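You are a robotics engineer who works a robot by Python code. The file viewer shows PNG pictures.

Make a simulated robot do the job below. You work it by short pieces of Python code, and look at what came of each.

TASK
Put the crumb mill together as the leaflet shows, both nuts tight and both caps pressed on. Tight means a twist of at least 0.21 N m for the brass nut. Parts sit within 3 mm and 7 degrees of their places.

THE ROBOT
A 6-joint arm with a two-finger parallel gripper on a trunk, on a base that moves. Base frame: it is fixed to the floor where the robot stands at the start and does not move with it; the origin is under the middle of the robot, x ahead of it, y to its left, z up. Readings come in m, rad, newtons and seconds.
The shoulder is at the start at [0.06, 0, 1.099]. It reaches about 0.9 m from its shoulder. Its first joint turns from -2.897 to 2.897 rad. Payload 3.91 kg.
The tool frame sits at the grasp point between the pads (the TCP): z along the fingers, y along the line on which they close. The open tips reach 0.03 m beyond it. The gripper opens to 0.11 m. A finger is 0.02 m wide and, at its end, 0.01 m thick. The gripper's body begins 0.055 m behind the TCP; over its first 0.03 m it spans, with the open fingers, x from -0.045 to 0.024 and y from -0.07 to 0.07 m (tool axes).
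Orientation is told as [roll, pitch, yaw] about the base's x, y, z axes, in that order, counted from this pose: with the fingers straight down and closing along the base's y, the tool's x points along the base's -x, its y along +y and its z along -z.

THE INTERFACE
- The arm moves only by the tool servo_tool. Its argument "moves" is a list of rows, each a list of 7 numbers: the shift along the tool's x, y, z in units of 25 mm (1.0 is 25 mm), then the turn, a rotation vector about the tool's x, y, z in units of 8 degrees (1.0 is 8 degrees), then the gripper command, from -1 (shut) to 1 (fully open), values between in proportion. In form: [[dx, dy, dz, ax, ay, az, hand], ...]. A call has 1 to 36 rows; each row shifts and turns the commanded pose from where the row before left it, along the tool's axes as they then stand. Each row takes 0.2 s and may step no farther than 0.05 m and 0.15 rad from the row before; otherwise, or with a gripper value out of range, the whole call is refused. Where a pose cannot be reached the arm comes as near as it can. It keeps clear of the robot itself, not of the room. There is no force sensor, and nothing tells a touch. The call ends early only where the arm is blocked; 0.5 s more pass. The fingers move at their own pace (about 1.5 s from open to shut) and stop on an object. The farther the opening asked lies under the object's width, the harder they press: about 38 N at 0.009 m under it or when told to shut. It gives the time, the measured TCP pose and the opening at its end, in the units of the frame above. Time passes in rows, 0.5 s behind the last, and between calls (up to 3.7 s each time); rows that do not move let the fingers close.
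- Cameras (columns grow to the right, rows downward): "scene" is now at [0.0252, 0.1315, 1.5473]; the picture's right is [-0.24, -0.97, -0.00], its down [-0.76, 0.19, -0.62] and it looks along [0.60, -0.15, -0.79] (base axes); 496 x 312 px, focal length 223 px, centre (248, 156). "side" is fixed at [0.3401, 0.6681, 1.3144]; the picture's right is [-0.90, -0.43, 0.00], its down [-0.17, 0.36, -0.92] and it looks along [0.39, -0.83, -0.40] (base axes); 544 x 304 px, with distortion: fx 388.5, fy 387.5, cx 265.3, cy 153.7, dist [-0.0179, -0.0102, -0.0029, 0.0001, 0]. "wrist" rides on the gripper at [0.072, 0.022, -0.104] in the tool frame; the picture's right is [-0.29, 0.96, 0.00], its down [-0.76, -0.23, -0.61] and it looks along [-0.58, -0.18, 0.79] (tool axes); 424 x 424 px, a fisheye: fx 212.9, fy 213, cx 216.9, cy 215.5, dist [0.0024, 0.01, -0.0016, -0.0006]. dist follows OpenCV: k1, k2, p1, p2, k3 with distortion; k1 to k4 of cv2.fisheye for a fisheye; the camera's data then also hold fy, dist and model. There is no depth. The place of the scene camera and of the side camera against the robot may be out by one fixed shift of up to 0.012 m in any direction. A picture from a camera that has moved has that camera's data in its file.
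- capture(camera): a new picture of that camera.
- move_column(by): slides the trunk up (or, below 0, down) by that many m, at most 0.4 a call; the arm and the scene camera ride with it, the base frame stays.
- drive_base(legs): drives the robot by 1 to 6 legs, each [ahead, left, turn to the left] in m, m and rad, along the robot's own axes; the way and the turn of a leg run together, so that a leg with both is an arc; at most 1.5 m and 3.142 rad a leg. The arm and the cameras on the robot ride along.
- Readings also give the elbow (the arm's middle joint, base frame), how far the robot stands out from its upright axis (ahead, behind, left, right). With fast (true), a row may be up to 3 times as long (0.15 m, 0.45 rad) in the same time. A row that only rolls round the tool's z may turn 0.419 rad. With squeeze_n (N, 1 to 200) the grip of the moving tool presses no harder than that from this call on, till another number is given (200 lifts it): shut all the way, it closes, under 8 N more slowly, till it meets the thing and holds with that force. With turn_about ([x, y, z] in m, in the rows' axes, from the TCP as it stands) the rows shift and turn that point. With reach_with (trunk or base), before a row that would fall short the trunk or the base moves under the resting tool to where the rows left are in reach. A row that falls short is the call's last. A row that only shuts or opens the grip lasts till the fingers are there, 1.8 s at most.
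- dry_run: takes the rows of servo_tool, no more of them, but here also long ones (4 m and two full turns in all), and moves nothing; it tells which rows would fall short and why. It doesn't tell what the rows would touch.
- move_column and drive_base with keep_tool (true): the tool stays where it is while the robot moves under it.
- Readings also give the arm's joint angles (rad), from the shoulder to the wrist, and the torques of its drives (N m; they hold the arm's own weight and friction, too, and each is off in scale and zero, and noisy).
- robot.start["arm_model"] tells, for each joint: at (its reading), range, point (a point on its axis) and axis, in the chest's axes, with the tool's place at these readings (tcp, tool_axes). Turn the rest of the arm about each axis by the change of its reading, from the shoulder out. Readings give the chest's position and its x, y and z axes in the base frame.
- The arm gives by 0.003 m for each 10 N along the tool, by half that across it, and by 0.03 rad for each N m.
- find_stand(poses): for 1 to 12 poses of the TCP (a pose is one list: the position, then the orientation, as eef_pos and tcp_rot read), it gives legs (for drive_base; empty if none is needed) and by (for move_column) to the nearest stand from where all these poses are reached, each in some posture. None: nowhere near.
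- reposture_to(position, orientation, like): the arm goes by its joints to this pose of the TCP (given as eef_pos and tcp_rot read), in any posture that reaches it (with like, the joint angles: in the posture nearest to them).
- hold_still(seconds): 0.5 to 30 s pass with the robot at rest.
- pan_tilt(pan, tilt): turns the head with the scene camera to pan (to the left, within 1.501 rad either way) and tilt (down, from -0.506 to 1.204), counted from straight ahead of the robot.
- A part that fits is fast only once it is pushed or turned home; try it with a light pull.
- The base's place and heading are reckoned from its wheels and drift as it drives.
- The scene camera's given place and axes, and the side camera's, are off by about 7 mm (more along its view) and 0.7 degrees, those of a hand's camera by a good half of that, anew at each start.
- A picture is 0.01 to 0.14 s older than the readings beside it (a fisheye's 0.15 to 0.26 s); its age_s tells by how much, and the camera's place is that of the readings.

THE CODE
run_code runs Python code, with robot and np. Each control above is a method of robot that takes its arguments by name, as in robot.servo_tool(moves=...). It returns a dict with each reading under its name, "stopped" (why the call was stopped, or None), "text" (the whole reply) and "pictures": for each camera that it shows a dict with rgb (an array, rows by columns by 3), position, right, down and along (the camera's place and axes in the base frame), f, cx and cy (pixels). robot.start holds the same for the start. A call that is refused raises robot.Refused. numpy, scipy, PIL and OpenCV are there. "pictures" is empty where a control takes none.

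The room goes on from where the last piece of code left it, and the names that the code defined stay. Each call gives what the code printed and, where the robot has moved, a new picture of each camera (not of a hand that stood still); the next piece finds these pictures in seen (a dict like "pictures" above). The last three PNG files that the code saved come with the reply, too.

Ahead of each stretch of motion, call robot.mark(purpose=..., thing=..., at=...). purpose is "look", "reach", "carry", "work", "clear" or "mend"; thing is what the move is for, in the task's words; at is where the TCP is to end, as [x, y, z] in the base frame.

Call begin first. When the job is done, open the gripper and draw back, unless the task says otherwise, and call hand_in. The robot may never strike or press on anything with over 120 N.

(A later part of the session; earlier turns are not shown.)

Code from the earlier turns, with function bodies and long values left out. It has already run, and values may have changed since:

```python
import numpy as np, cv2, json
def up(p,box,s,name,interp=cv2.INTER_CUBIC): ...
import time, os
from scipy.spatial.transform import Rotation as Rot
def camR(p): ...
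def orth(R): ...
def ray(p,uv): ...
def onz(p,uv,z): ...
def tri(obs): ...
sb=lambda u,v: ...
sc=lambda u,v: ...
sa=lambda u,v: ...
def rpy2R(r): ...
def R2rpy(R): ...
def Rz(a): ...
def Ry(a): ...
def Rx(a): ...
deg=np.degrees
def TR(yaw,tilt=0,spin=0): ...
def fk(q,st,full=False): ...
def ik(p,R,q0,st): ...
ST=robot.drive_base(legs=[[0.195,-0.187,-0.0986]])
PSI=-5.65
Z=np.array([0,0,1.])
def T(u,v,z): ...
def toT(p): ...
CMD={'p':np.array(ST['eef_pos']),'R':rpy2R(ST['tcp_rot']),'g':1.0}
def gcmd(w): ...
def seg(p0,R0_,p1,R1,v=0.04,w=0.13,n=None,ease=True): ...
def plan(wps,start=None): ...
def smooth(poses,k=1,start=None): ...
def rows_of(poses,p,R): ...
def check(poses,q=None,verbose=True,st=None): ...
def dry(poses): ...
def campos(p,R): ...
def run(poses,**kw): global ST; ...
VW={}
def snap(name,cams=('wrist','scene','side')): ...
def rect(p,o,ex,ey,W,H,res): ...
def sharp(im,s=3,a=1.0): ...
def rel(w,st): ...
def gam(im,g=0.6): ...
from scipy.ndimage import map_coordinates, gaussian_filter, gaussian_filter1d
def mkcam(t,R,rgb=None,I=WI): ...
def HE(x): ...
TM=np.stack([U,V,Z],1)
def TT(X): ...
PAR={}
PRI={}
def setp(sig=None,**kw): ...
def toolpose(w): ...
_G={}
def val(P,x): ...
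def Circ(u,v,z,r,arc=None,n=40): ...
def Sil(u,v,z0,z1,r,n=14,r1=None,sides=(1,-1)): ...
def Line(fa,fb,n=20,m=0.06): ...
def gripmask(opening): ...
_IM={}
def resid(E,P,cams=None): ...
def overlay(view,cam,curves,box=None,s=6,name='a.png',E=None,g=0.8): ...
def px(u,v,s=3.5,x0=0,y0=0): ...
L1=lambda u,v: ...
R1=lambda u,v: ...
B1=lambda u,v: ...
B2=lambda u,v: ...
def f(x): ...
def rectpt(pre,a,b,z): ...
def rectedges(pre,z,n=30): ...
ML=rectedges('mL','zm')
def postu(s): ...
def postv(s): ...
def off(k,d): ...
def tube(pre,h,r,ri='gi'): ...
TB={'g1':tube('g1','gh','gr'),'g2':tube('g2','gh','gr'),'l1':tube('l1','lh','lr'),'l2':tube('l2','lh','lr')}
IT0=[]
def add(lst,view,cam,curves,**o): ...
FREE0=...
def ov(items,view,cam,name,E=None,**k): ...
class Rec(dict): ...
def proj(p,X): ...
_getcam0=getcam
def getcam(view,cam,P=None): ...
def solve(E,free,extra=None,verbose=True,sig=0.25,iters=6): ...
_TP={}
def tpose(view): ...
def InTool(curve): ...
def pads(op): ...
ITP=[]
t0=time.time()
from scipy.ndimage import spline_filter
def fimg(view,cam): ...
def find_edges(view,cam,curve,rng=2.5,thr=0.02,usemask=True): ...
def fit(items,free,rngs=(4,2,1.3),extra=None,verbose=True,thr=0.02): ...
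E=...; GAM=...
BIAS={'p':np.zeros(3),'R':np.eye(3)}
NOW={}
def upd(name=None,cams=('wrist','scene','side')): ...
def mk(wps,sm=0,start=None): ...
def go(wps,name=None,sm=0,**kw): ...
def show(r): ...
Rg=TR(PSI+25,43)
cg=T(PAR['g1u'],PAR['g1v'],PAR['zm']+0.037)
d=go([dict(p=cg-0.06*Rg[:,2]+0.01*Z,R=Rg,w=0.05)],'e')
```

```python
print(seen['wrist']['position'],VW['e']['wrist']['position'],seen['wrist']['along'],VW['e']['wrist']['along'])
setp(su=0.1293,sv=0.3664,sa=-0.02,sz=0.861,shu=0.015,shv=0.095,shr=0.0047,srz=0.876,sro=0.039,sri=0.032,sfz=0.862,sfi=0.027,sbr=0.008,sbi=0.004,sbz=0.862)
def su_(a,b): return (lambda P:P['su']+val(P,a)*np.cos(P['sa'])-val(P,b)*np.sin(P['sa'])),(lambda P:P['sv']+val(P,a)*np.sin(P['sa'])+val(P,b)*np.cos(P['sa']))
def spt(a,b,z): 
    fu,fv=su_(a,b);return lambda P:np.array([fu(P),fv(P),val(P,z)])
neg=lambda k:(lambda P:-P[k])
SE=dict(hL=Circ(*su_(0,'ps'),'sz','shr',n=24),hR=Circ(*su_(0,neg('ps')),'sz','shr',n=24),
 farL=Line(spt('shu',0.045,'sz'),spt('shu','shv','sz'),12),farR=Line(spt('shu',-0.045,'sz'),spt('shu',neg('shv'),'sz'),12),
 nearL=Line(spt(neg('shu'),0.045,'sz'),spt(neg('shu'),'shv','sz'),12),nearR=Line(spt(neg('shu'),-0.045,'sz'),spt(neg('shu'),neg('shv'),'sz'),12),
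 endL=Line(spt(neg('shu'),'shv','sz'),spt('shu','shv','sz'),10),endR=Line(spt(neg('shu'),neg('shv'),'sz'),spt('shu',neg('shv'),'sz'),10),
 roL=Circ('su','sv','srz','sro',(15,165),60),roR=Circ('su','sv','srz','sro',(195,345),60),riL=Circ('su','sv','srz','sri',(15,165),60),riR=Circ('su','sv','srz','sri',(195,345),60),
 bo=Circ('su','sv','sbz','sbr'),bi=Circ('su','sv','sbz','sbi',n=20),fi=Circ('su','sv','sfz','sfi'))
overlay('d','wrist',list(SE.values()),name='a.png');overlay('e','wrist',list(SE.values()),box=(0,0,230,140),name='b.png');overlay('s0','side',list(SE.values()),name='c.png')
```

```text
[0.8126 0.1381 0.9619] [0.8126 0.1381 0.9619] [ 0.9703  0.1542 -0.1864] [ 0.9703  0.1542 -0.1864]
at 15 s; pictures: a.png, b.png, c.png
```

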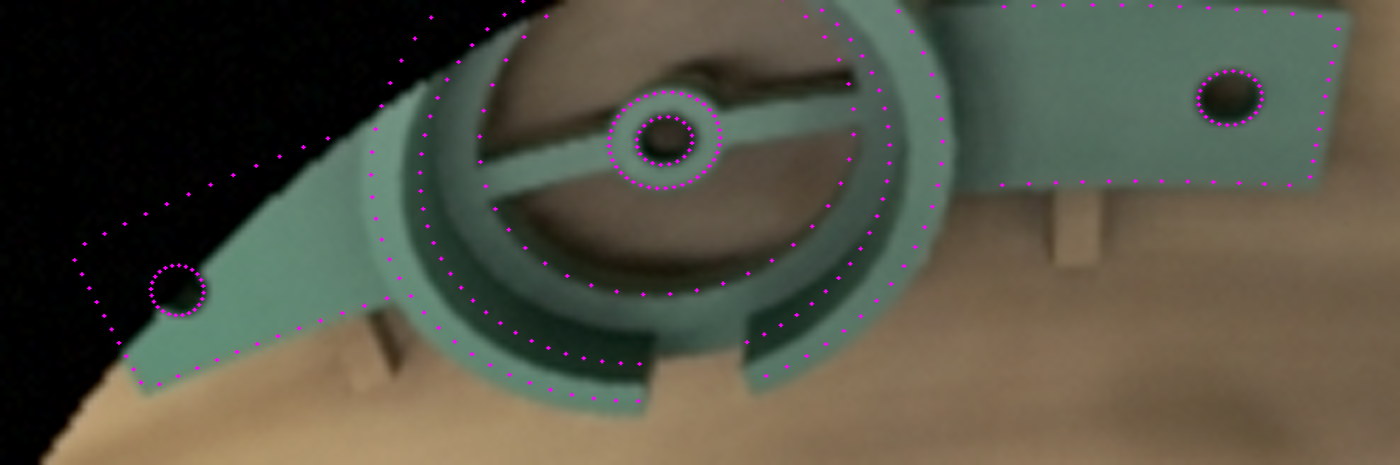

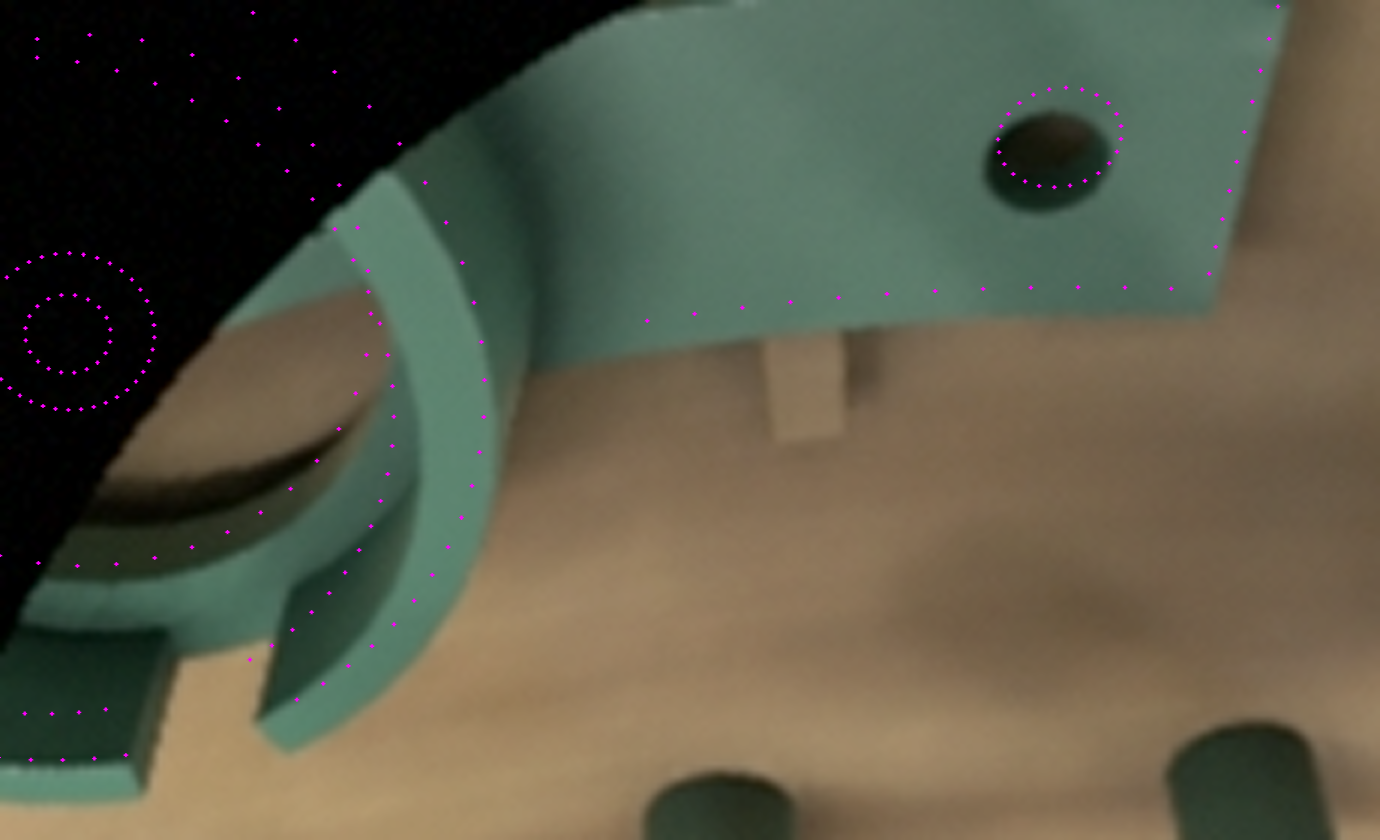

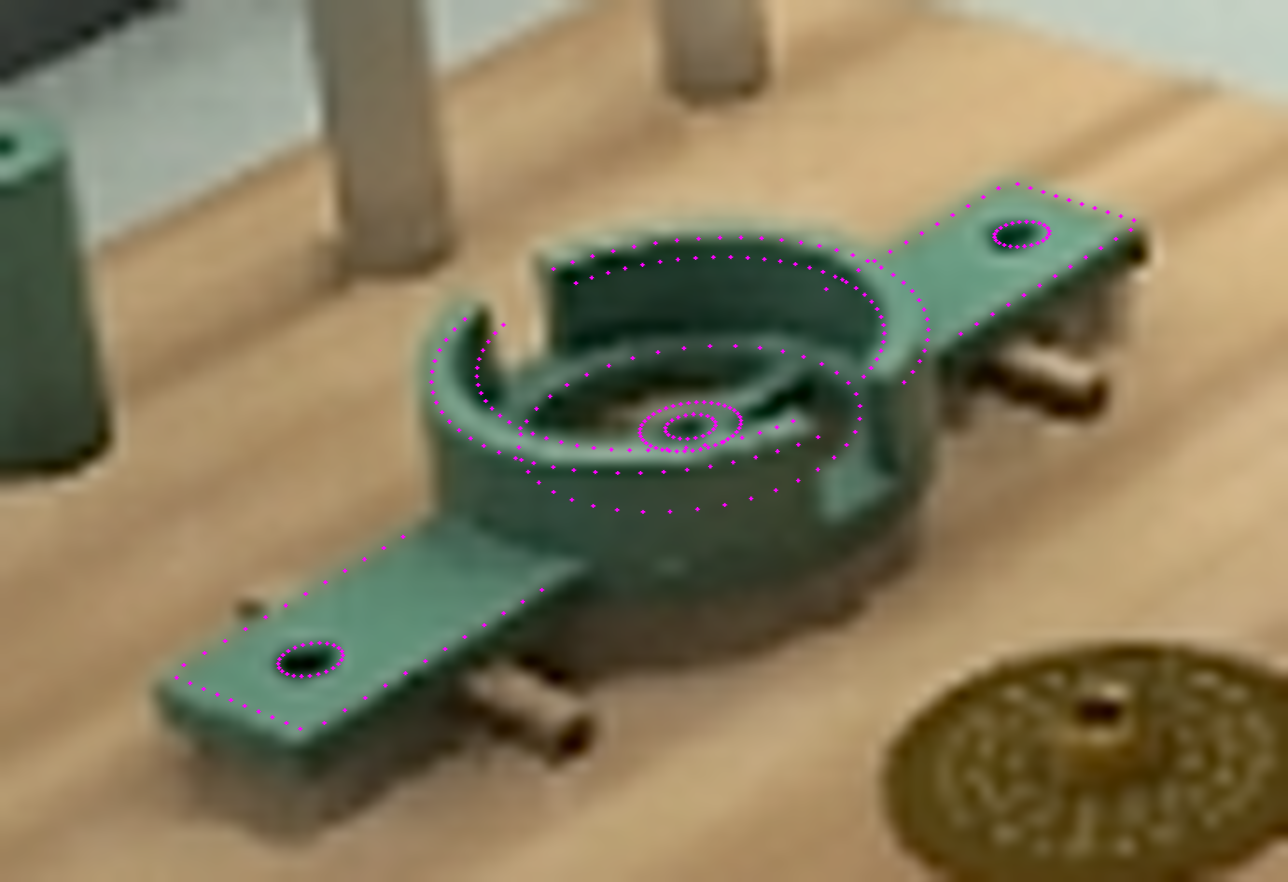

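```python
setp(srz=0.879,sro=0.04,sri=0.034,shv=0.0965,shu=0.016,shr=0.005)
IT1=[]
add(IT1,'d','wrist',[SE[k] for k in('hL','hR','farL','farR','endL','endR','roL','roR','riL','riR','bo','bi')])
add(IT1,'e','wrist',[SE[k] for k in('hL','farL','endL','roL','riL')]+[ML['far'],ML['left']]+[TB[k][j] for k in('g1','g2') for j in('top','hole','sil')]+[TB['l1']['sil']])
add(IT1,'s0','side',[SE[k] for k in('hL','hR','farL','farR','endR')])
add(ITP,'e','wrist',pads(0.0502)[2:],mask=False,w=0.5)
FS='su sv sa sz shu shv shr srz sro sri sbr sbi sbz'.split()
E=fit(IT1,FS+['he0','he2','he3'],rngs=(7,4,3),verbose=False)
show_='he0 he1 he2 he3 he4 he5 zm bu bv ps pr g1u g1v g2u g2v gr gi gh lh lr pw pz pe'.split()+FS
E=fit(IT0+ITP+IT1,FREE0+['pw','pz','pe']+FS,rngs=(3,2,1.3),verbose=show_)
ov(IT1,'e','wrist','a.png',E)
ov(IT0+IT1,'d','wrist','b.png',E)
SAVE=dict(PAR)
def viewfree(v,s=0.001):
    ks=[v+'.du',v+'.dv',v+'.dz']
    for k in ks: PAR.setdefault(k,0.);PRI[k]=(0.,s)
    return ks
VF=viewfree('d')+viewfree('e')+viewfree('a')
E=fit(IT0+ITP[:0]+IT1,[k for k in FREE0 if k[:2]!='he']+FS+VF,rngs=(2,1.3),verbose=show_+VF)
```

```text
he0=0.40(0.71)  he1=0.73(0.14)  he2=-2.99(0.55)  he3=-16.89(0.89)  he4=-4.32(0.84)  he5=5.34(0.64)  zm=849.81(0.75)  bu=18.27(0.72)  bv=-7.71(0.29)  pr=3.96(0.13)  ps=79.26(0.12)  g1u=241.28(0.54)  g1v=483.52(0.25)  g2u=238.95(0.51)  g2v=404.18(0.23)  gh=56.79(0.37)  lh=95.10(0.56)  gr=11.83(0.04)  lr=10.10(0.07)  gi=4.52(0.07)  pw=11.99(0.70)  pz=27.00(0.60)  pe=0.52(0.13)  su=128.67(0.54)  sv=367.43(0.22)  sa=-24.63(1.16)  sz=867.62(0.75)  shu=15.32(0.10)  shv=94.55(0.15)  shr=4.87(0.04)  srz=883.97(0.76)  sro=39.81(0.06)  sri=34.21(0.06)  sbr=4.63(0.08)  sbi=4.63(0.08)  sbz=866.41(0.82)
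 res px: {'d:wr': (599, 0.24), 'a:wr': (380, 0.16), 's1:wr': (160, 0.4), 's1:sc': (456, 0.3), 's0:si': (630, 0.26), 'b:wr': (51, 0.21), 'c:wr': (52, 0.19), 'e:wr': (341, 0.25)}
zm=849.47(0.60)  bu=16.82(0.73)  bv=-8.18(0.54)  pr=3.93(0.13)  ps=80.23(0.21)  g1u=243.83(0.83)  g1v=483.87(0.75)  g2u=241.47(0.82)  g2v=403.70(0.66)  gh=56.33(0.35)  lh=95.37(0.57)  gr=11.96(0.05)  lr=10.14(0.07)  gi=4.57(0.07)  su=130.31(0.67)  sv=366.52(0.64)  sa=-24.13(0.87)  sz=865.71(0.67)  shu=15.64(0.10)  shv=95.81(0.26)  shr=4.96(0.05)  srz=882.67(0.63)  sro=40.17(0.11)  sri=34.49(0.10)  sbr=4.67(0.08)  sbi=4.67(0.08)  sbz=865.03(0.71)  d.du=1.03(0.63)  d.dv=-0.50(0.66)  d.dz=0.43(0.61)  e.du=0.65(0.63)  e.dv=-0.13(0.69)  e.dz=-0.13(0.57)  a.du=-0.71(0.71)  a.dv=-0.99(0.56)  a.dz=-1.37(0.63)
 res px: {'d:wr': (556, 0.21), 'a:wr': (329, 0.15), 's1:wr': (108, 0.7), 's1:sc': (456, 0.23), 's0:si': (630, 0.23), 'e:wr': (319, 0.22)}
at 15 s; pictures: a.png, b.png
```

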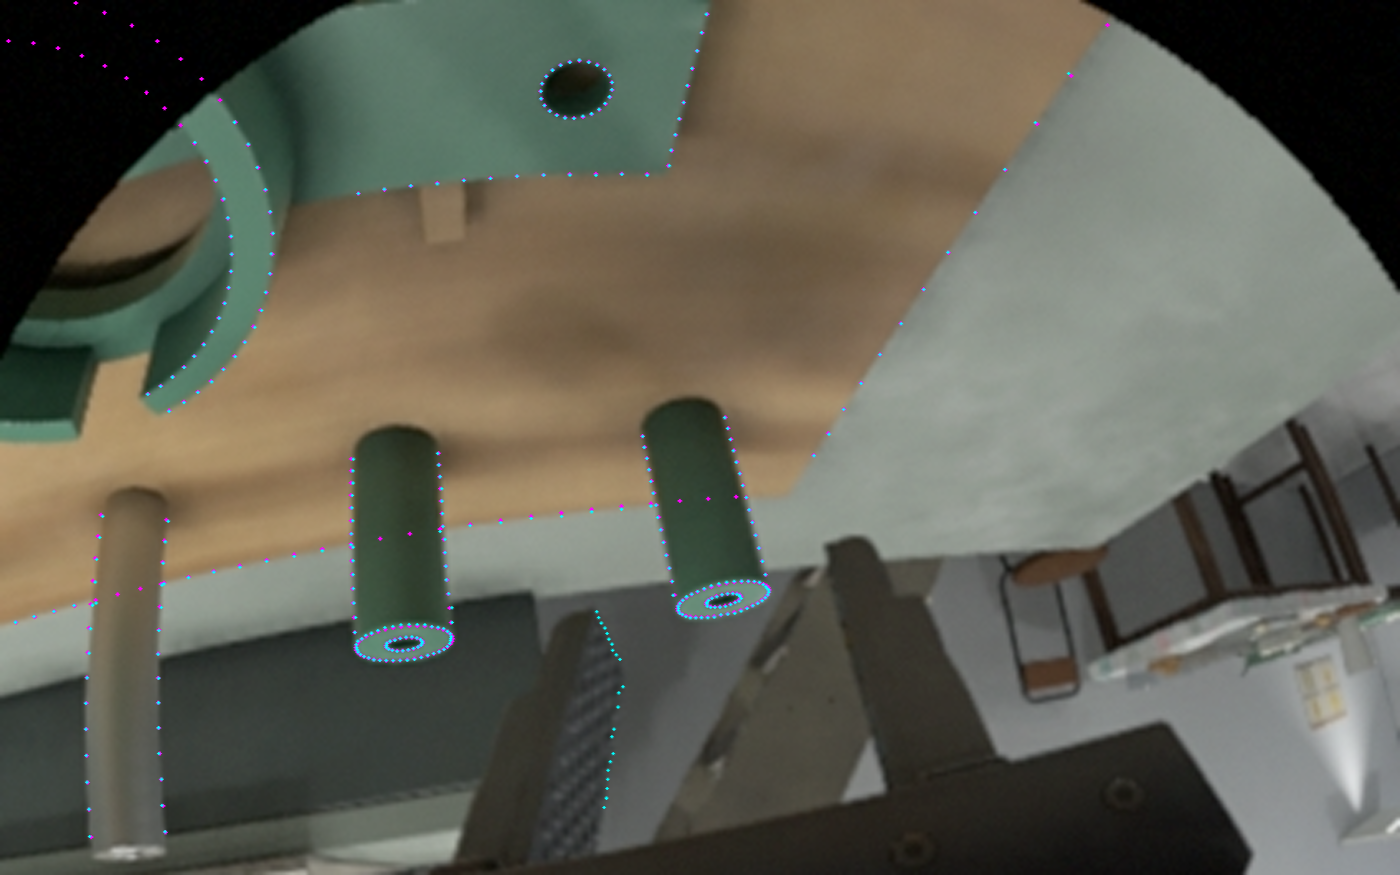

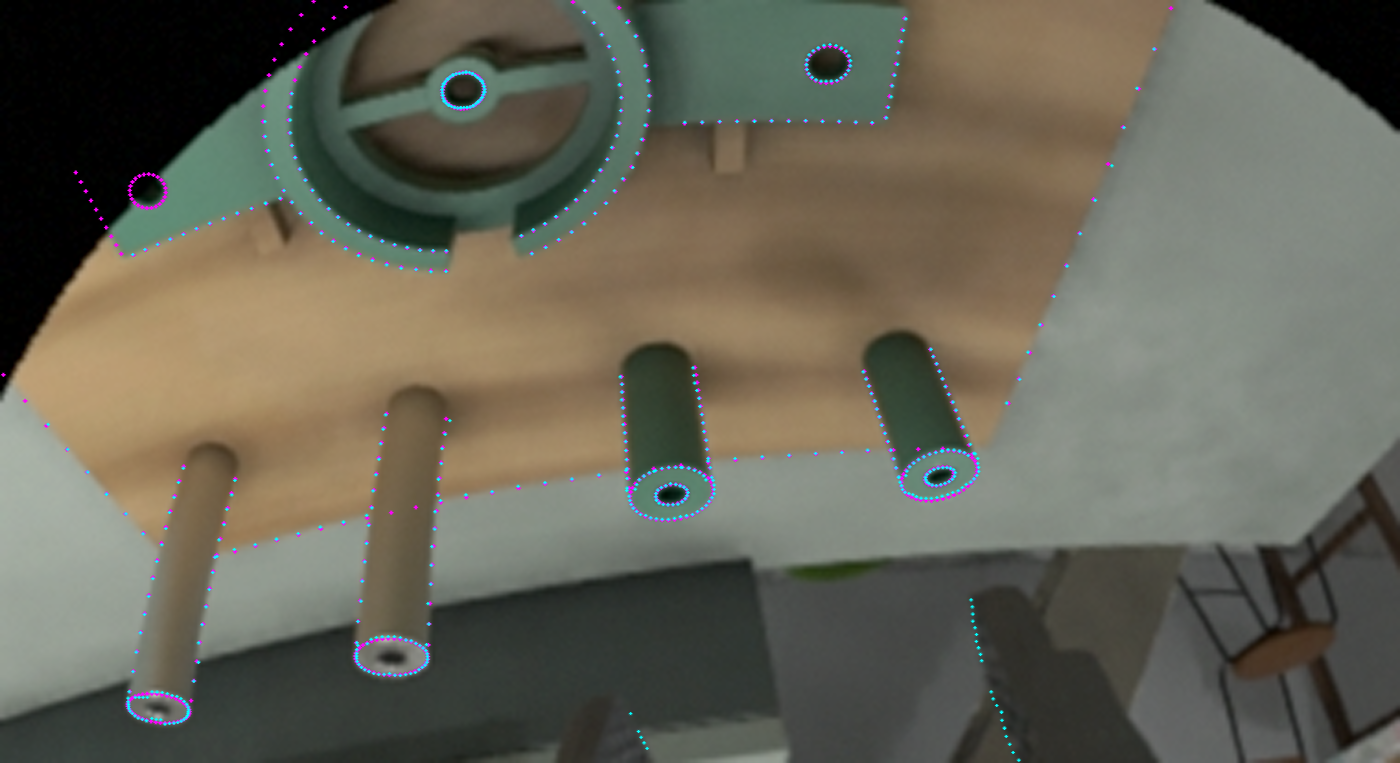

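```python
def tposeP(view,P):
    p,R=tpose(view)
    if view+'.du' in P:
        p=p+np.array([P[view+'.du'],P[view+'.dv'],P[view+'.dz']]);R=Rot.from_rotvec([P[view+'.ru'],P[view+'.rv'],P[view+'.rz']]).as_matrix()@R
    return p,R
setp(1e-6,wf=0.,wcx=0.,wcy=0.,wk=0.)
def getcam(view,cam,P=None):
    P=PAR if P is None else P;w=VW[view][cam]
    d={k:w[k] for k in('f','fy','cx','cy','dist','model','rgb') if k in w}
    if cam=='wrist':
        p,R=tposeP(view,P);ht,hR=HE([P['he%d'%i] for i in range(6)]);t=TT(p+R@ht);R=TM@R@hR
        d['f']=d['f']*(1+P['wf']);d['fy']=d['fy']*(1+P['wf']);d['cx']=d['cx']+213*P['wcx'];d['cy']=d['cy']+213*P['wcy'];d['dist']=d['dist']+np.array([P['wk'],0,0,0])
    else:
        if (view,cam) not in _G or _G[(view,cam)][0] is not w: _G[(view,cam)]=(w,orth(camR(w)))
        G=_G[(view,cam)][1];pre={'scene':'sc','side':'sd'}[cam];x=np.array([P[pre+str(i)] for i in range(6)])
        t=w['position']+G@x[:3];R=G@Rot.from_rotvec(x[3:]).as_matrix()
    d.update(position=t,right=R[:,0],down=R[:,1],along=R[:,2],R=R,T=toT(t),view=view);return d
def InTool(curve):
    def f(P,c):
        p,R=tposeP(c['view'],P);c2=dict(c);c2['T']=R.T@(c['T']-p);X,t=curve(P,c2);return p+X@R.T,t@R.T
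    return f
def viewfree(v,s=0.001,sr=0.003):
    ks=[v+'.'+k for k in('du','dv','dz','ru','rv','rz')]
    for i,k in enumerate(ks): PAR.setdefault(k,0.);PRI[k]=(0.,s if i<3 else sr)
    return ks
ITP=[]
for v in('s1','a','b','c'): add(ITP,v,'wrist',pads(0.1101),mask=False,w=0.6)
add(ITP,'d','wrist',pads(0.0701),mask=False,w=0.6);add(ITP,'e','wrist',pads(0.0502)[2:],mask=False,w=0.5)
PAR['sbr']=0.0085
VF=sum([viewfree(v) for v in('s1','a','d','e')],[])
E=fit(IT0+ITP+IT1,FREE0+['pw','pz','pe']+FS+VF,rngs=(3,2,1.3),verbose=show_+VF)
for k in('wf','wcx','wcy','wk'): PRI[k]=(0,0.01)
E=fit(IT0+ITP+IT1,FREE0+['pw','pz','pe']+FS+VF+['wf','wcx','wcy','wk'],rngs=(2,1.3),verbose=show_+VF+['wf','wcx','wcy','wk'])
```

```text
he0=0.94(0.89)  he1=0.01(0.28)  he2=-0.41(0.98)  he3=-5.96(1.76)  he4=-2.75(1.79)  he5=6.26(0.99)  zm=845.14(1.29)  bu=15.52(1.20)  bv=-6.27(0.79)  pr=3.95(0.11)  ps=80.21(0.25)  g1u=243.16(1.34)  g1v=484.52(0.86)  g2u=241.08(1.31)  g2v=404.32(0.74)  gh=56.77(0.43)  lh=96.47(0.65)  gr=11.93(0.05)  lr=10.02(0.08)  gi=4.55(0.07)  pw=10.06(0.88)  pz=30.10(0.91)  pe=0.34(0.14)  su=129.89(1.14)  sv=367.03(0.71)  sa=-22.64(2.10)  sz=862.25(1.26)  shu=15.73(0.11)  shv=95.92(0.30)  shr=4.98(0.05)  srz=879.96(1.24)  sro=39.92(0.13)  sri=34.25(0.12)  sbr=8.01(0.09)  sbi=4.65(0.09)  sbz=861.95(1.29)  s1.du=-0.43(0.93)  s1.dv=0.05(0.93)  s1.dz=0.42(0.89)  s1.ru=-0.23(2.19)  s1.rv=-0.04(2.45)  s1.rz=1.87(2.21)  a.du=0.22(0.86)  a.dv=0.12(0.87)  a.dz=-0.73(0.76)  a.ru=-2.86(1.80)  a.rv=0.07(2.05)  a.rz=1.82(2.12)  d.du=0.82(0.67)  d.dv=-0.31(0.68)  d.dz=0.42(0.66)  d.ru=1.84(1.50)  d.rv=-3.60(1.99)  d.rz=0.48(1.82)  e.du=-0.57(0.70)  e.dv=0.17(0.71)  e.dz=0.05(0.67)  e.ru=-1.16(1.36)  e.rv=3.55(1.85)  e.rz=-2.04(1.83)
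 res px: {'d:wr': (602, 0.19), 'a:wr': (380, 0.1), 's1:wr': (157, 0.15), 's1:sc': (457, 0.2), 's0:si': (627, 0.19), 'b:wr': (52, 0.15), 'c:wr': (52, 0.16), 'e:wr': (342, 0.16)}
he0=0.82(0.92)  he1=0.10(0.31)  he2=0.01(1.07)  he3=-4.14(3.24)  he4=-1.57(3.60)  he5=6.44(1.03)  zm=845.43(1.34)  bu=15.58(1.22)  bv=-6.43(0.80)  pr=3.95(0.11)  ps=80.19(0.26)  g1u=243.28(1.35)  g1v=484.56(0.86)  g2u=241.15(1.32)  g2v=404.39(0.75)  gh=56.69(0.45)  lh=96.65(0.71)  gr=11.93(0.05)  lr=10.00(0.08)  gi=4.55(0.07)  pw=10.15(0.88)  pz=30.15(0.92)  pe=0.31(0.14)  su=130.00(1.16)  sv=367.11(0.72)  sa=-23.25(2.18)  sz=862.41(1.29)  shu=15.73(0.11)  shv=95.89(0.31)  shr=4.99(0.05)  srz=880.15(1.27)  sro=39.92(0.14)  sri=34.26(0.12)  sbr=8.01(0.09)  sbi=4.66(0.09)  sbz=862.15(1.31)  s1.du=-0.49(0.94)  s1.dv=0.04(0.93)  s1.dz=0.25(0.91)  s1.ru=-0.87(2.34)  s1.rv=0.64(2.54)  s1.rz=2.01(2.30)  a.du=0.17(0.86)  a.dv=0.09(0.87)  a.dz=-0.75(0.77)  a.ru=-3.18(1.87)  a.rv=-0.18(2.07)  a.rz=1.64(2.15)  d.du=0.92(0.68)  d.dv=-0.27(0.68)  d.dz=0.42(0.66)  d.ru=2.23(1.55)  d.rv=-3.56(1.99)  d.rz=0.75(1.84)  e.du=-0.56(0.71)  e.dv=0.15(0.71)  e.dz=0.22(0.70)  e.ru=-1.00(1.44)  e.rv=3.80(1.86)  e.rz=-1.63(1.89)  wf=-1.10(2.38)  wcx=1.75(3.87)  wcy=-3.10(3.95)  wk=-0.93(1.53)
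 res px: {'d:wr': (601, 0.2), 'a:wr': (380, 0.11), 's1:wr': (160, 0.16), 's1:sc': (457, 0.2), 's0:si': (628, 0.2), 'b:wr': (52, 0.14), 'c:wr': (52, 0.15), 'e:wr': (342, 0.16)}
at 15 s; pictures: none, as the robot has not moved
```

```python
for k in('wf','wcx','wcy','wk'): PAR[k]=0.
w1=VW['e']['wrist'];w2=seen['wrist'];w3=robot.capture(camera='wrist')['pictures']['wrist']
for w in(w1,w2,w3): print(w['age_s'],w['position'],w['along'],w['right'])
def shift(a,b,box):
    x0,y0,x1,y1=box;A=a[y0:y1,x0:x1].mean(2).astype(np.float32);B=b[y0:y1,x0:x1].mean(2).astype(np.float32)
    M=np.eye(2,3,dtype=np.float32);cv2.findTransformECC(A,B,M,cv2.MOTION_TRANSLATION);return M[:,2]
for w in(w2,w3): print(np.abs(w1['rgb'].astype(int)-w['rgb']).mean(),shift(w1['rgb'],w['rgb'],(90,110,150,210)),shift(w1['rgb'],w['rgb'],(150,10,220,80)))
```

```text
0.21 [0.8126 0.1381 0.9619] [ 0.9703  0.1542 -0.1864] [-0.1161  0.9728  0.2005]
0.21 [0.8126 0.1381 0.9619] [ 0.9703  0.1542 -0.1864] [-0.1161  0.9728  0.2005]
0.21 [0.8126 0.1381 0.9619] [ 0.9703  0.1542 -0.1864] [-0.1161  0.9728  0.2005]
1.9319467930461611 [ 0.0054 -0.0016] [ 0.0212 -0.0003]
1.4088087397650408 [ 0.0065 -0.002 ] [0.0045 0.0069]
at 15 s; pictures: none, as the robot has not moved
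```

```python
ST=robot.hold_still(seconds=0.5);show(ST)
d=upd('e2');w2=d['wrist'];print(w2['position'],w2['along'],w2['right'])
print(shift(w1['rgb'],w2['rgb'],(90,110,150,210)),shift(w1['rgb'],w2['rgb'],(150,10,220,80)))
print(VW['e']['scene']['position'],d['scene']['position'],VW['e']['scene']['along'],d['scene']['along'])
```

```text
t 15.2 open 0.0502 stopped None q [-0.606, 1.276, 0.0, 0.658, -0.243, 0.476, 0.34] tau [2.26, -25.42, 0.26, -7.34, -0.43, -0.81, 0.19]
 now T [0.2031 0.4671 0.9347] bias mm [-1.1  -1.46 -1.65] deg [ 0.06  0.17 -0.07]
[0.8126 0.1379 0.962 ] [ 0.9703  0.1543 -0.1863] [-0.1161  0.9727  0.2009]
[-1.2035  0.6162] [-0.3038  0.2626]
[ 0.2211 -0.0638  1.5471] [ 0.2211 -0.0638  1.5471] [ 0.5818 -0.2072 -0.7865] [ 0.5818 -0.2072 -0.7865]
at 15 s; pictures: scene, wrist, side
```

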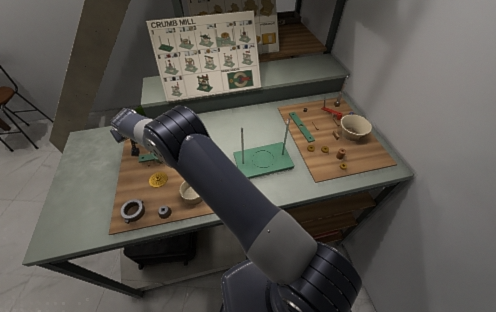

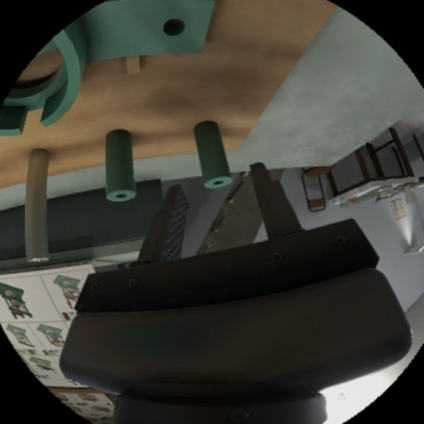

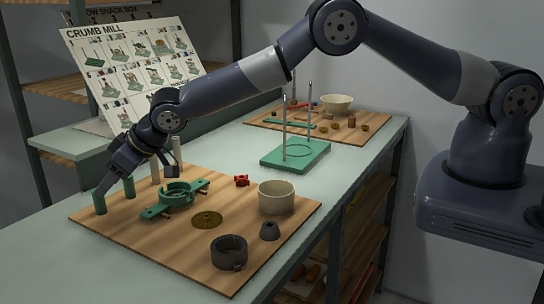

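```python
IT1=[(('e2',)+i[1:] if i[0]=='e' else i) for i in IT1];ITP=[(('e2',)+i[1:] if i[0]=='e' else i) for i in ITP]
add(IT1,'e2','wrist',[TB[k]['bot'] for k in('g1','g2')])
VF=sum([viewfree(v,0.001,0.004) for v in('s1','a','d')],[])
E=fit(IT0+ITP+IT1,FREE0+['pw','pz','pe']+FS+VF,rngs=(3,2,1.3),verbose=show_+VF)
ov(IT1,'e2','wrist','a.png',E)
```

```text
he0=1.33(0.87)  he1=-0.12(0.25)  he2=-0.61(0.96)  he3=-7.08(1.37)  he4=-1.48(1.60)  he5=5.92(0.73)  zm=846.82(1.01)  bu=14.93(1.14)  bv=-6.12(0.75)  pr=3.95(0.11)  ps=80.15(0.23)  g1u=243.18(1.04)  g1v=483.24(0.43)  g2u=240.99(1.04)  g2v=403.09(0.36)  gh=56.35(0.19)  lh=95.90(0.53)  gr=11.91(0.05)  lr=10.01(0.08)  gi=4.59(0.07)  pw=9.93(0.86)  pz=29.91(0.90)  pe=0.38(0.14)  su=129.81(0.90)  sv=366.05(0.39)  sa=-24.12(1.83)  sz=863.56(1.03)  shu=15.71(0.11)  shv=95.87(0.28)  shr=4.98(0.05)  srz=881.38(0.99)  sro=39.84(0.12)  sri=34.18(0.11)  sbr=8.00(0.09)  sbi=4.65(0.09)  sbz=863.28(1.05)  s1.du=-0.28(0.94)  s1.dv=0.03(0.94)  s1.dz=0.40(0.91)  s1.ru=0.38(2.45)  s1.rv=-0.28(3.01)  s1.rz=2.00(2.57)  a.du=0.13(0.86)  a.dv=0.34(0.88)  a.dz=-0.41(0.74)  a.ru=-2.42(1.95)  a.rv=0.87(2.09)  a.rz=0.86(2.31)  d.du=1.33(0.27)  d.dv=-1.38(0.22)  d.dz=1.44(0.28)  d.ru=2.28(1.20)  d.rv=-1.50(1.77)  d.rz=-2.09(0.91)
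 res px: {'d:wr': (600, 0.19), 'a:wr': (378, 0.1), 's1:wr': (154, 0.17), 's1:sc': (455, 0.2), 's0:si': (627, 0.2), 'b:wr': (52, 0.18), 'c:wr': (52, 0.18), 'e2:wr': (381, 0.17)}
at 15 s; pictures: a.png
```

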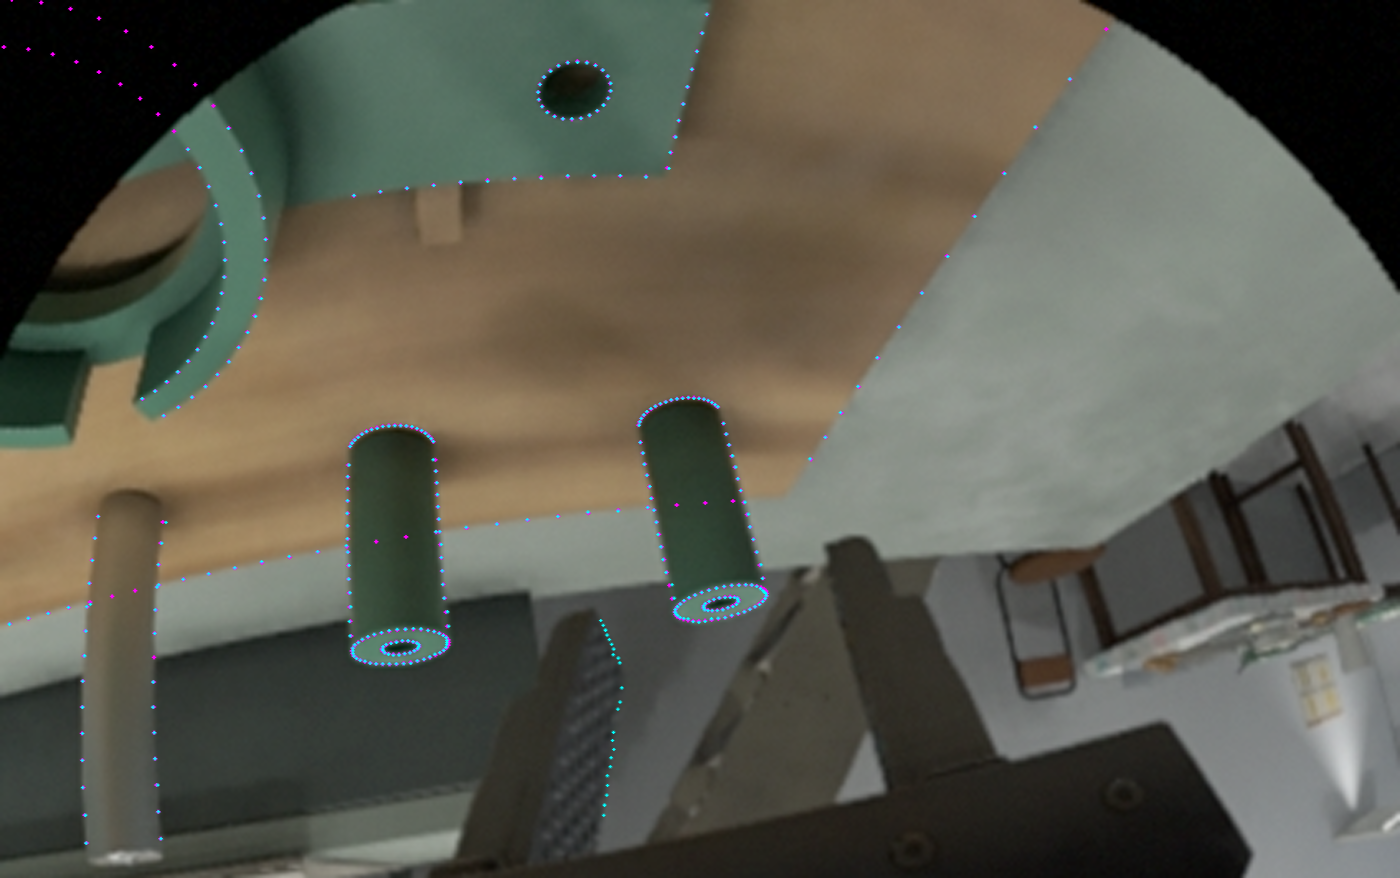

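```python
cg=T(PAR['g1u'],PAR['g1v'],PAR['zm']+0.037)
d=go([dict(p=cg-0.015*Rg[:,2],R=Rg,v=0.02,wait=2)],'f')
IT2=[]
add(IT2,'f','wrist',[ML['far'],ML['left']]+[TB[k][j] for k in('g1','g2') for j in('top','hole','sil','bot')]+[TB['l1']['sil']])
E=fit(IT0+ITP+IT1+IT2,FREE0+['pw','pz','pe']+FS+VF,rngs=(3,2,1.3),verbose=show_[:20])
ov(IT2,'f','wrist','a.png',E)
p,R=tpose('f');print('spacer axis in tool',R.T@(np.array([PAR['g1u'],PAR['g1v'],PAR['zm']+0.037])-p))
```

```text
t 16.7 open 0.0502 stopped None q [-0.595, 1.473, 0.0, 0.368, -0.204, 0.564, 0.286] tau [1.93, -26.87, 0.36, -7.66, -0.46, -0.88, 0.25]
 err(T) mm [-0.3 -2.  -2.4] rot deg [-0.17 -0.02 -0.27] T [0.2347 0.4783 0.894 ]
 now T [0.2351 0.4783 0.8958] bias mm [ 0.1  -2.1  -0.62] deg [ 0.03 -0.01 -0.08]
 miss mm [ 1.2  -0.64  1.03] deg [-0.04 -0.18 -0.01]
he0=2.34(0.86)  he1=0.11(0.20)  he2=-0.83(0.94)  he3=-13.59(1.05)  he4=-1.30(1.21)  he5=5.32(0.66)  zm=849.42(0.93)  bu=15.10(1.12)  bv=-5.43(0.71)  pr=3.96(0.11)  ps=79.84(0.20)  g1u=241.54(0.87)  g1v=482.45(0.38)  g2u=239.38(0.86)  g2v=403.07(0.36)  gh=54.62(0.10)  lh=93.91(0.38)  gr=11.88(0.04)  lr=10.00(0.05)  gi=4.56(0.06)
 res px: {'d:wr': (601, 0.21), 'a:wr': (380, 0.14), 's1:wr': (160, 0.21), 's1:sc': (456, 0.24), 's0:si': (629, 0.21), 'b:wr': (52, 0.24), 'c:wr': (52, 0.23), 'e2:wr': (382, 0.26), 'f:wr': (216, 0.45)}
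spacer axis in tool [0.0009 0.0011 0.012 ]
at 17 s; pictures: scene, wrist, side, a.png
```

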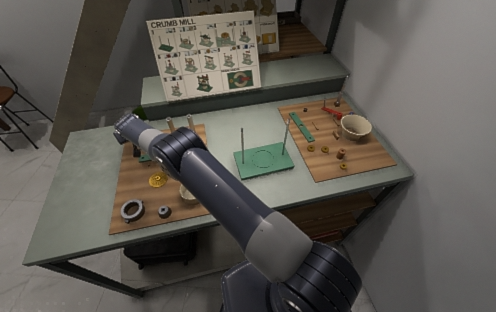

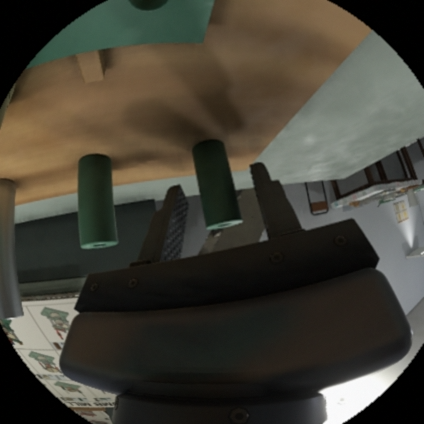

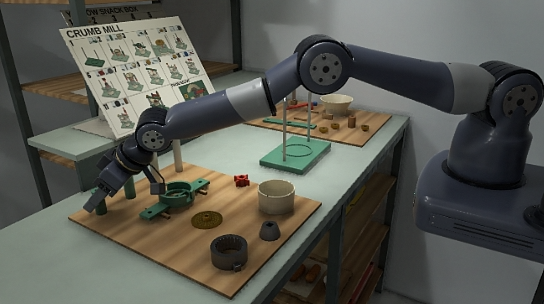

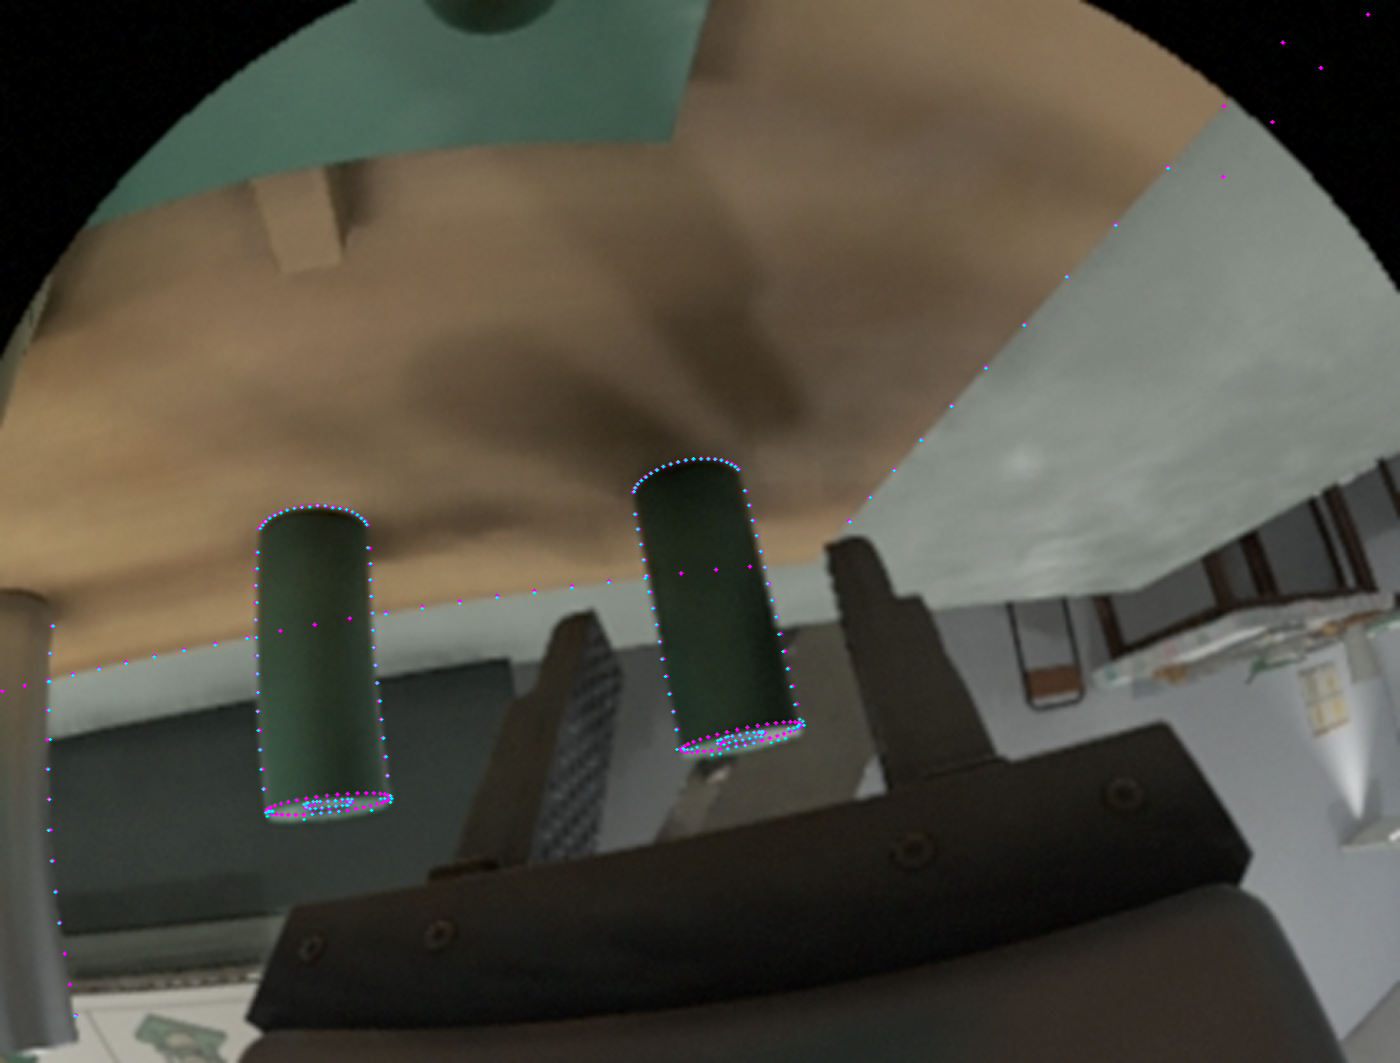

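```python
IT2=[]
add(IT2,'f','wrist',[ML['far'],ML['left'],SE['farL'],SE['endL']]+[TB[k][j] for k in('g1','g2') for j in('sil','bot')]+[TB['l1']['sil']])
E=fit(IT0+ITP+IT1+IT2,FREE0+['pw','pz','pe']+FS+VF,rngs=(4,3,2,1.3),verbose=show_[:20])
ov(IT2,'f','wrist','a.png',E)
sv_=dict(PAR)
E=fit(IT0+ITP+IT1+IT2,FREE0+['pw','pz','pe']+FS+VF+viewfree('f'),rngs=(2,1.3),verbose=show_[:20]+viewfree('f'))
p,R=tpose('f');print('spacer axis in tool',R.T@(np.array([PAR['g1u'],PAR['g1v'],PAR['zm']+0.037])-p))
```

```text
he0=3.07(0.86)  he1=0.65(0.18)  he2=-0.31(0.94)  he3=-22.43(0.87)  he4=-2.45(1.04)  he5=4.05(0.72)  zm=849.72(0.95)  bu=15.43(1.13)  bv=-5.91(0.72)  pr=3.98(0.13)  ps=79.91(0.21)  g1u=241.54(0.91)  g1v=482.43(0.39)  g2u=239.16(0.90)  g2v=403.19(0.36)  gh=54.98(0.10)  lh=94.56(0.38)  gr=11.85(0.04)  lr=9.93(0.06)  gi=4.57(0.07)
 res px: {'d:wr': (601, 0.22), 'a:wr': (380, 0.16), 's1:wr': (159, 0.33), 's1:sc': (456, 0.25), 's0:si': (624, 0.23), 'b:wr': (52, 0.34), 'c:wr': (52, 0.32), 'e2:wr': (383, 0.26), 'f:wr': (151, 0.37)}
he0=1.41(0.87)  he1=-0.12(0.25)  he2=-0.64(0.96)  he3=-7.41(1.26)  he4=-1.41(1.58)  he5=5.62(0.72)  zm=846.98(1.01)  bu=14.97(1.14)  bv=-6.16(0.75)  pr=3.95(0.11)  ps=80.12(0.23)  g1u=242.97(1.03)  g1v=483.15(0.43)  g2u=240.92(1.03)  g2v=403.09(0.36)  gh=56.25(0.17)  lh=96.12(0.39)  gr=11.94(0.04)  lr=9.95(0.06)  gi=4.59(0.07)  f.du=-0.45(0.14)  f.dv=0.27(0.09)  f.dz=-1.41(0.16)  f.ru=-0.06(0.91)  f.rv=-0.55(1.24)  f.rz=-1.11(0.77)
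 res px: {'d:wr': (602, 0.19), 'a:wr': (379, 0.12), 's1:wr': (158, 0.18), 's1:sc': (455, 0.2), 's0:si': (626, 0.19), 'b:wr': (52, 0.2), 'c:wr': (52, 0.17), 'e2:wr': (379, 0.17), 'f:wr': (152, 0.24)}
spacer axis in tool [0.0014 0.0011 0.0149]
at 17 s; pictures: a.png
```

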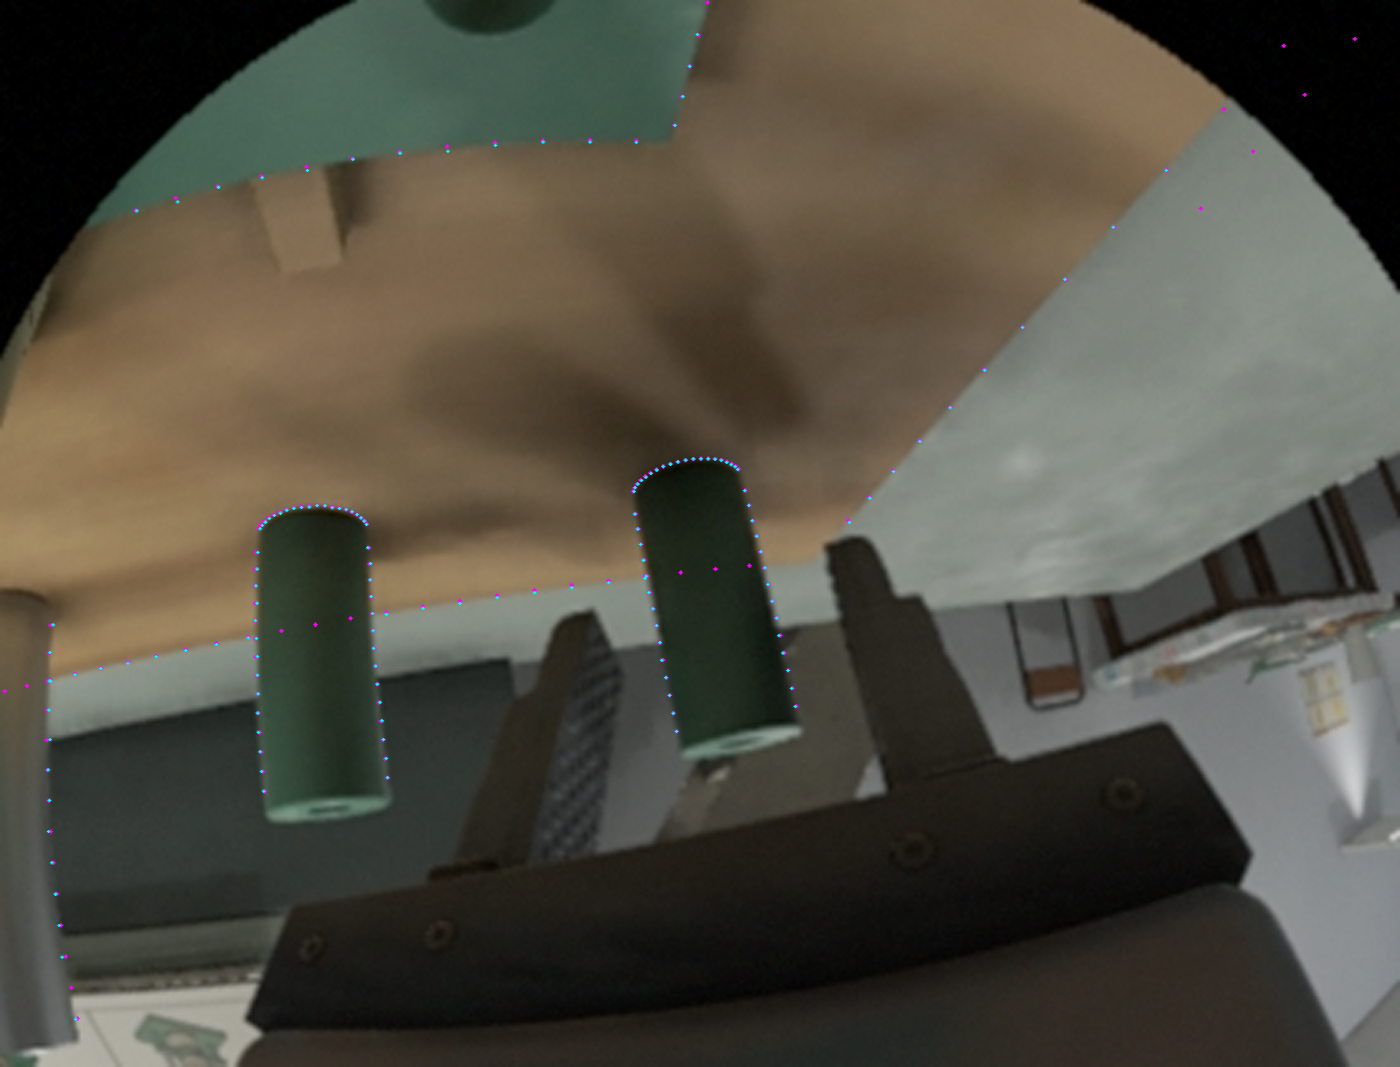

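```python
VF=VF+viewfree('f',0.0008,0.002)+viewfree('e2',0.0008,0.002)
E=fit(IT0+ITP+IT1+IT2,FREE0+['pw','pz','pe']+FS+VF,rngs=(2,1.3),verbose=show_[:20])
def grip(w,name=None,wait=0,**kw):
    ps=[(CMD['p'],CMD['R'],gcmd(w))]*(1+wait);r=run(ps,**kw);return upd(name)
d=grip(0,'g')
up(d['wrist'],(140,110,300,260),8,'a.png')
```

```text
he0=1.47(0.88)  he1=-0.07(0.27)  he2=-0.67(0.97)  he3=-7.73(1.48)  he4=-1.65(1.71)  he5=6.14(0.90)  zm=847.29(1.12)  bu=14.97(1.17)  bv=-6.15(0.77)  pr=3.94(0.11)  ps=80.11(0.23)  g1u=242.72(1.15)  g1v=483.21(0.65)  g2u=240.73(1.14)  g2v=403.19(0.57)  gh=56.22(0.18)  lh=96.07(0.40)  gr=11.93(0.05)  lr=9.95(0.06)  gi=4.59(0.07)
 res px: {'d:wr': (601, 0.19), 'a:wr': (380, 0.12), 's1:wr': (160, 0.17), 's1:sc': (456, 0.2), 's0:si': (626, 0.19), 'b:wr': (52, 0.18), 'c:wr': (52, 0.17), 'e2:wr': (379, 0.17), 'f:wr': (152, 0.23)}
t 17.7 open 0.0217 stopped None q [-0.595, 1.473, 0.0, 0.365, -0.204, 0.569, 0.286] tau [1.91, -27.45, 0.18, -8.24, -0.46, -0.93, 0.23]
 err(T) mm [-1.3 -0.  -1.9] rot deg [-0.24  0.2  -0.09] T [0.2337 0.4803 0.8945]
 now T [0.2342 0.4796 0.8954] bias mm [-0.78 -0.77 -1.04] deg [-0.21  0.27 -0.07]
at 18 s; pictures: scene, wrist, side, a.png
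```

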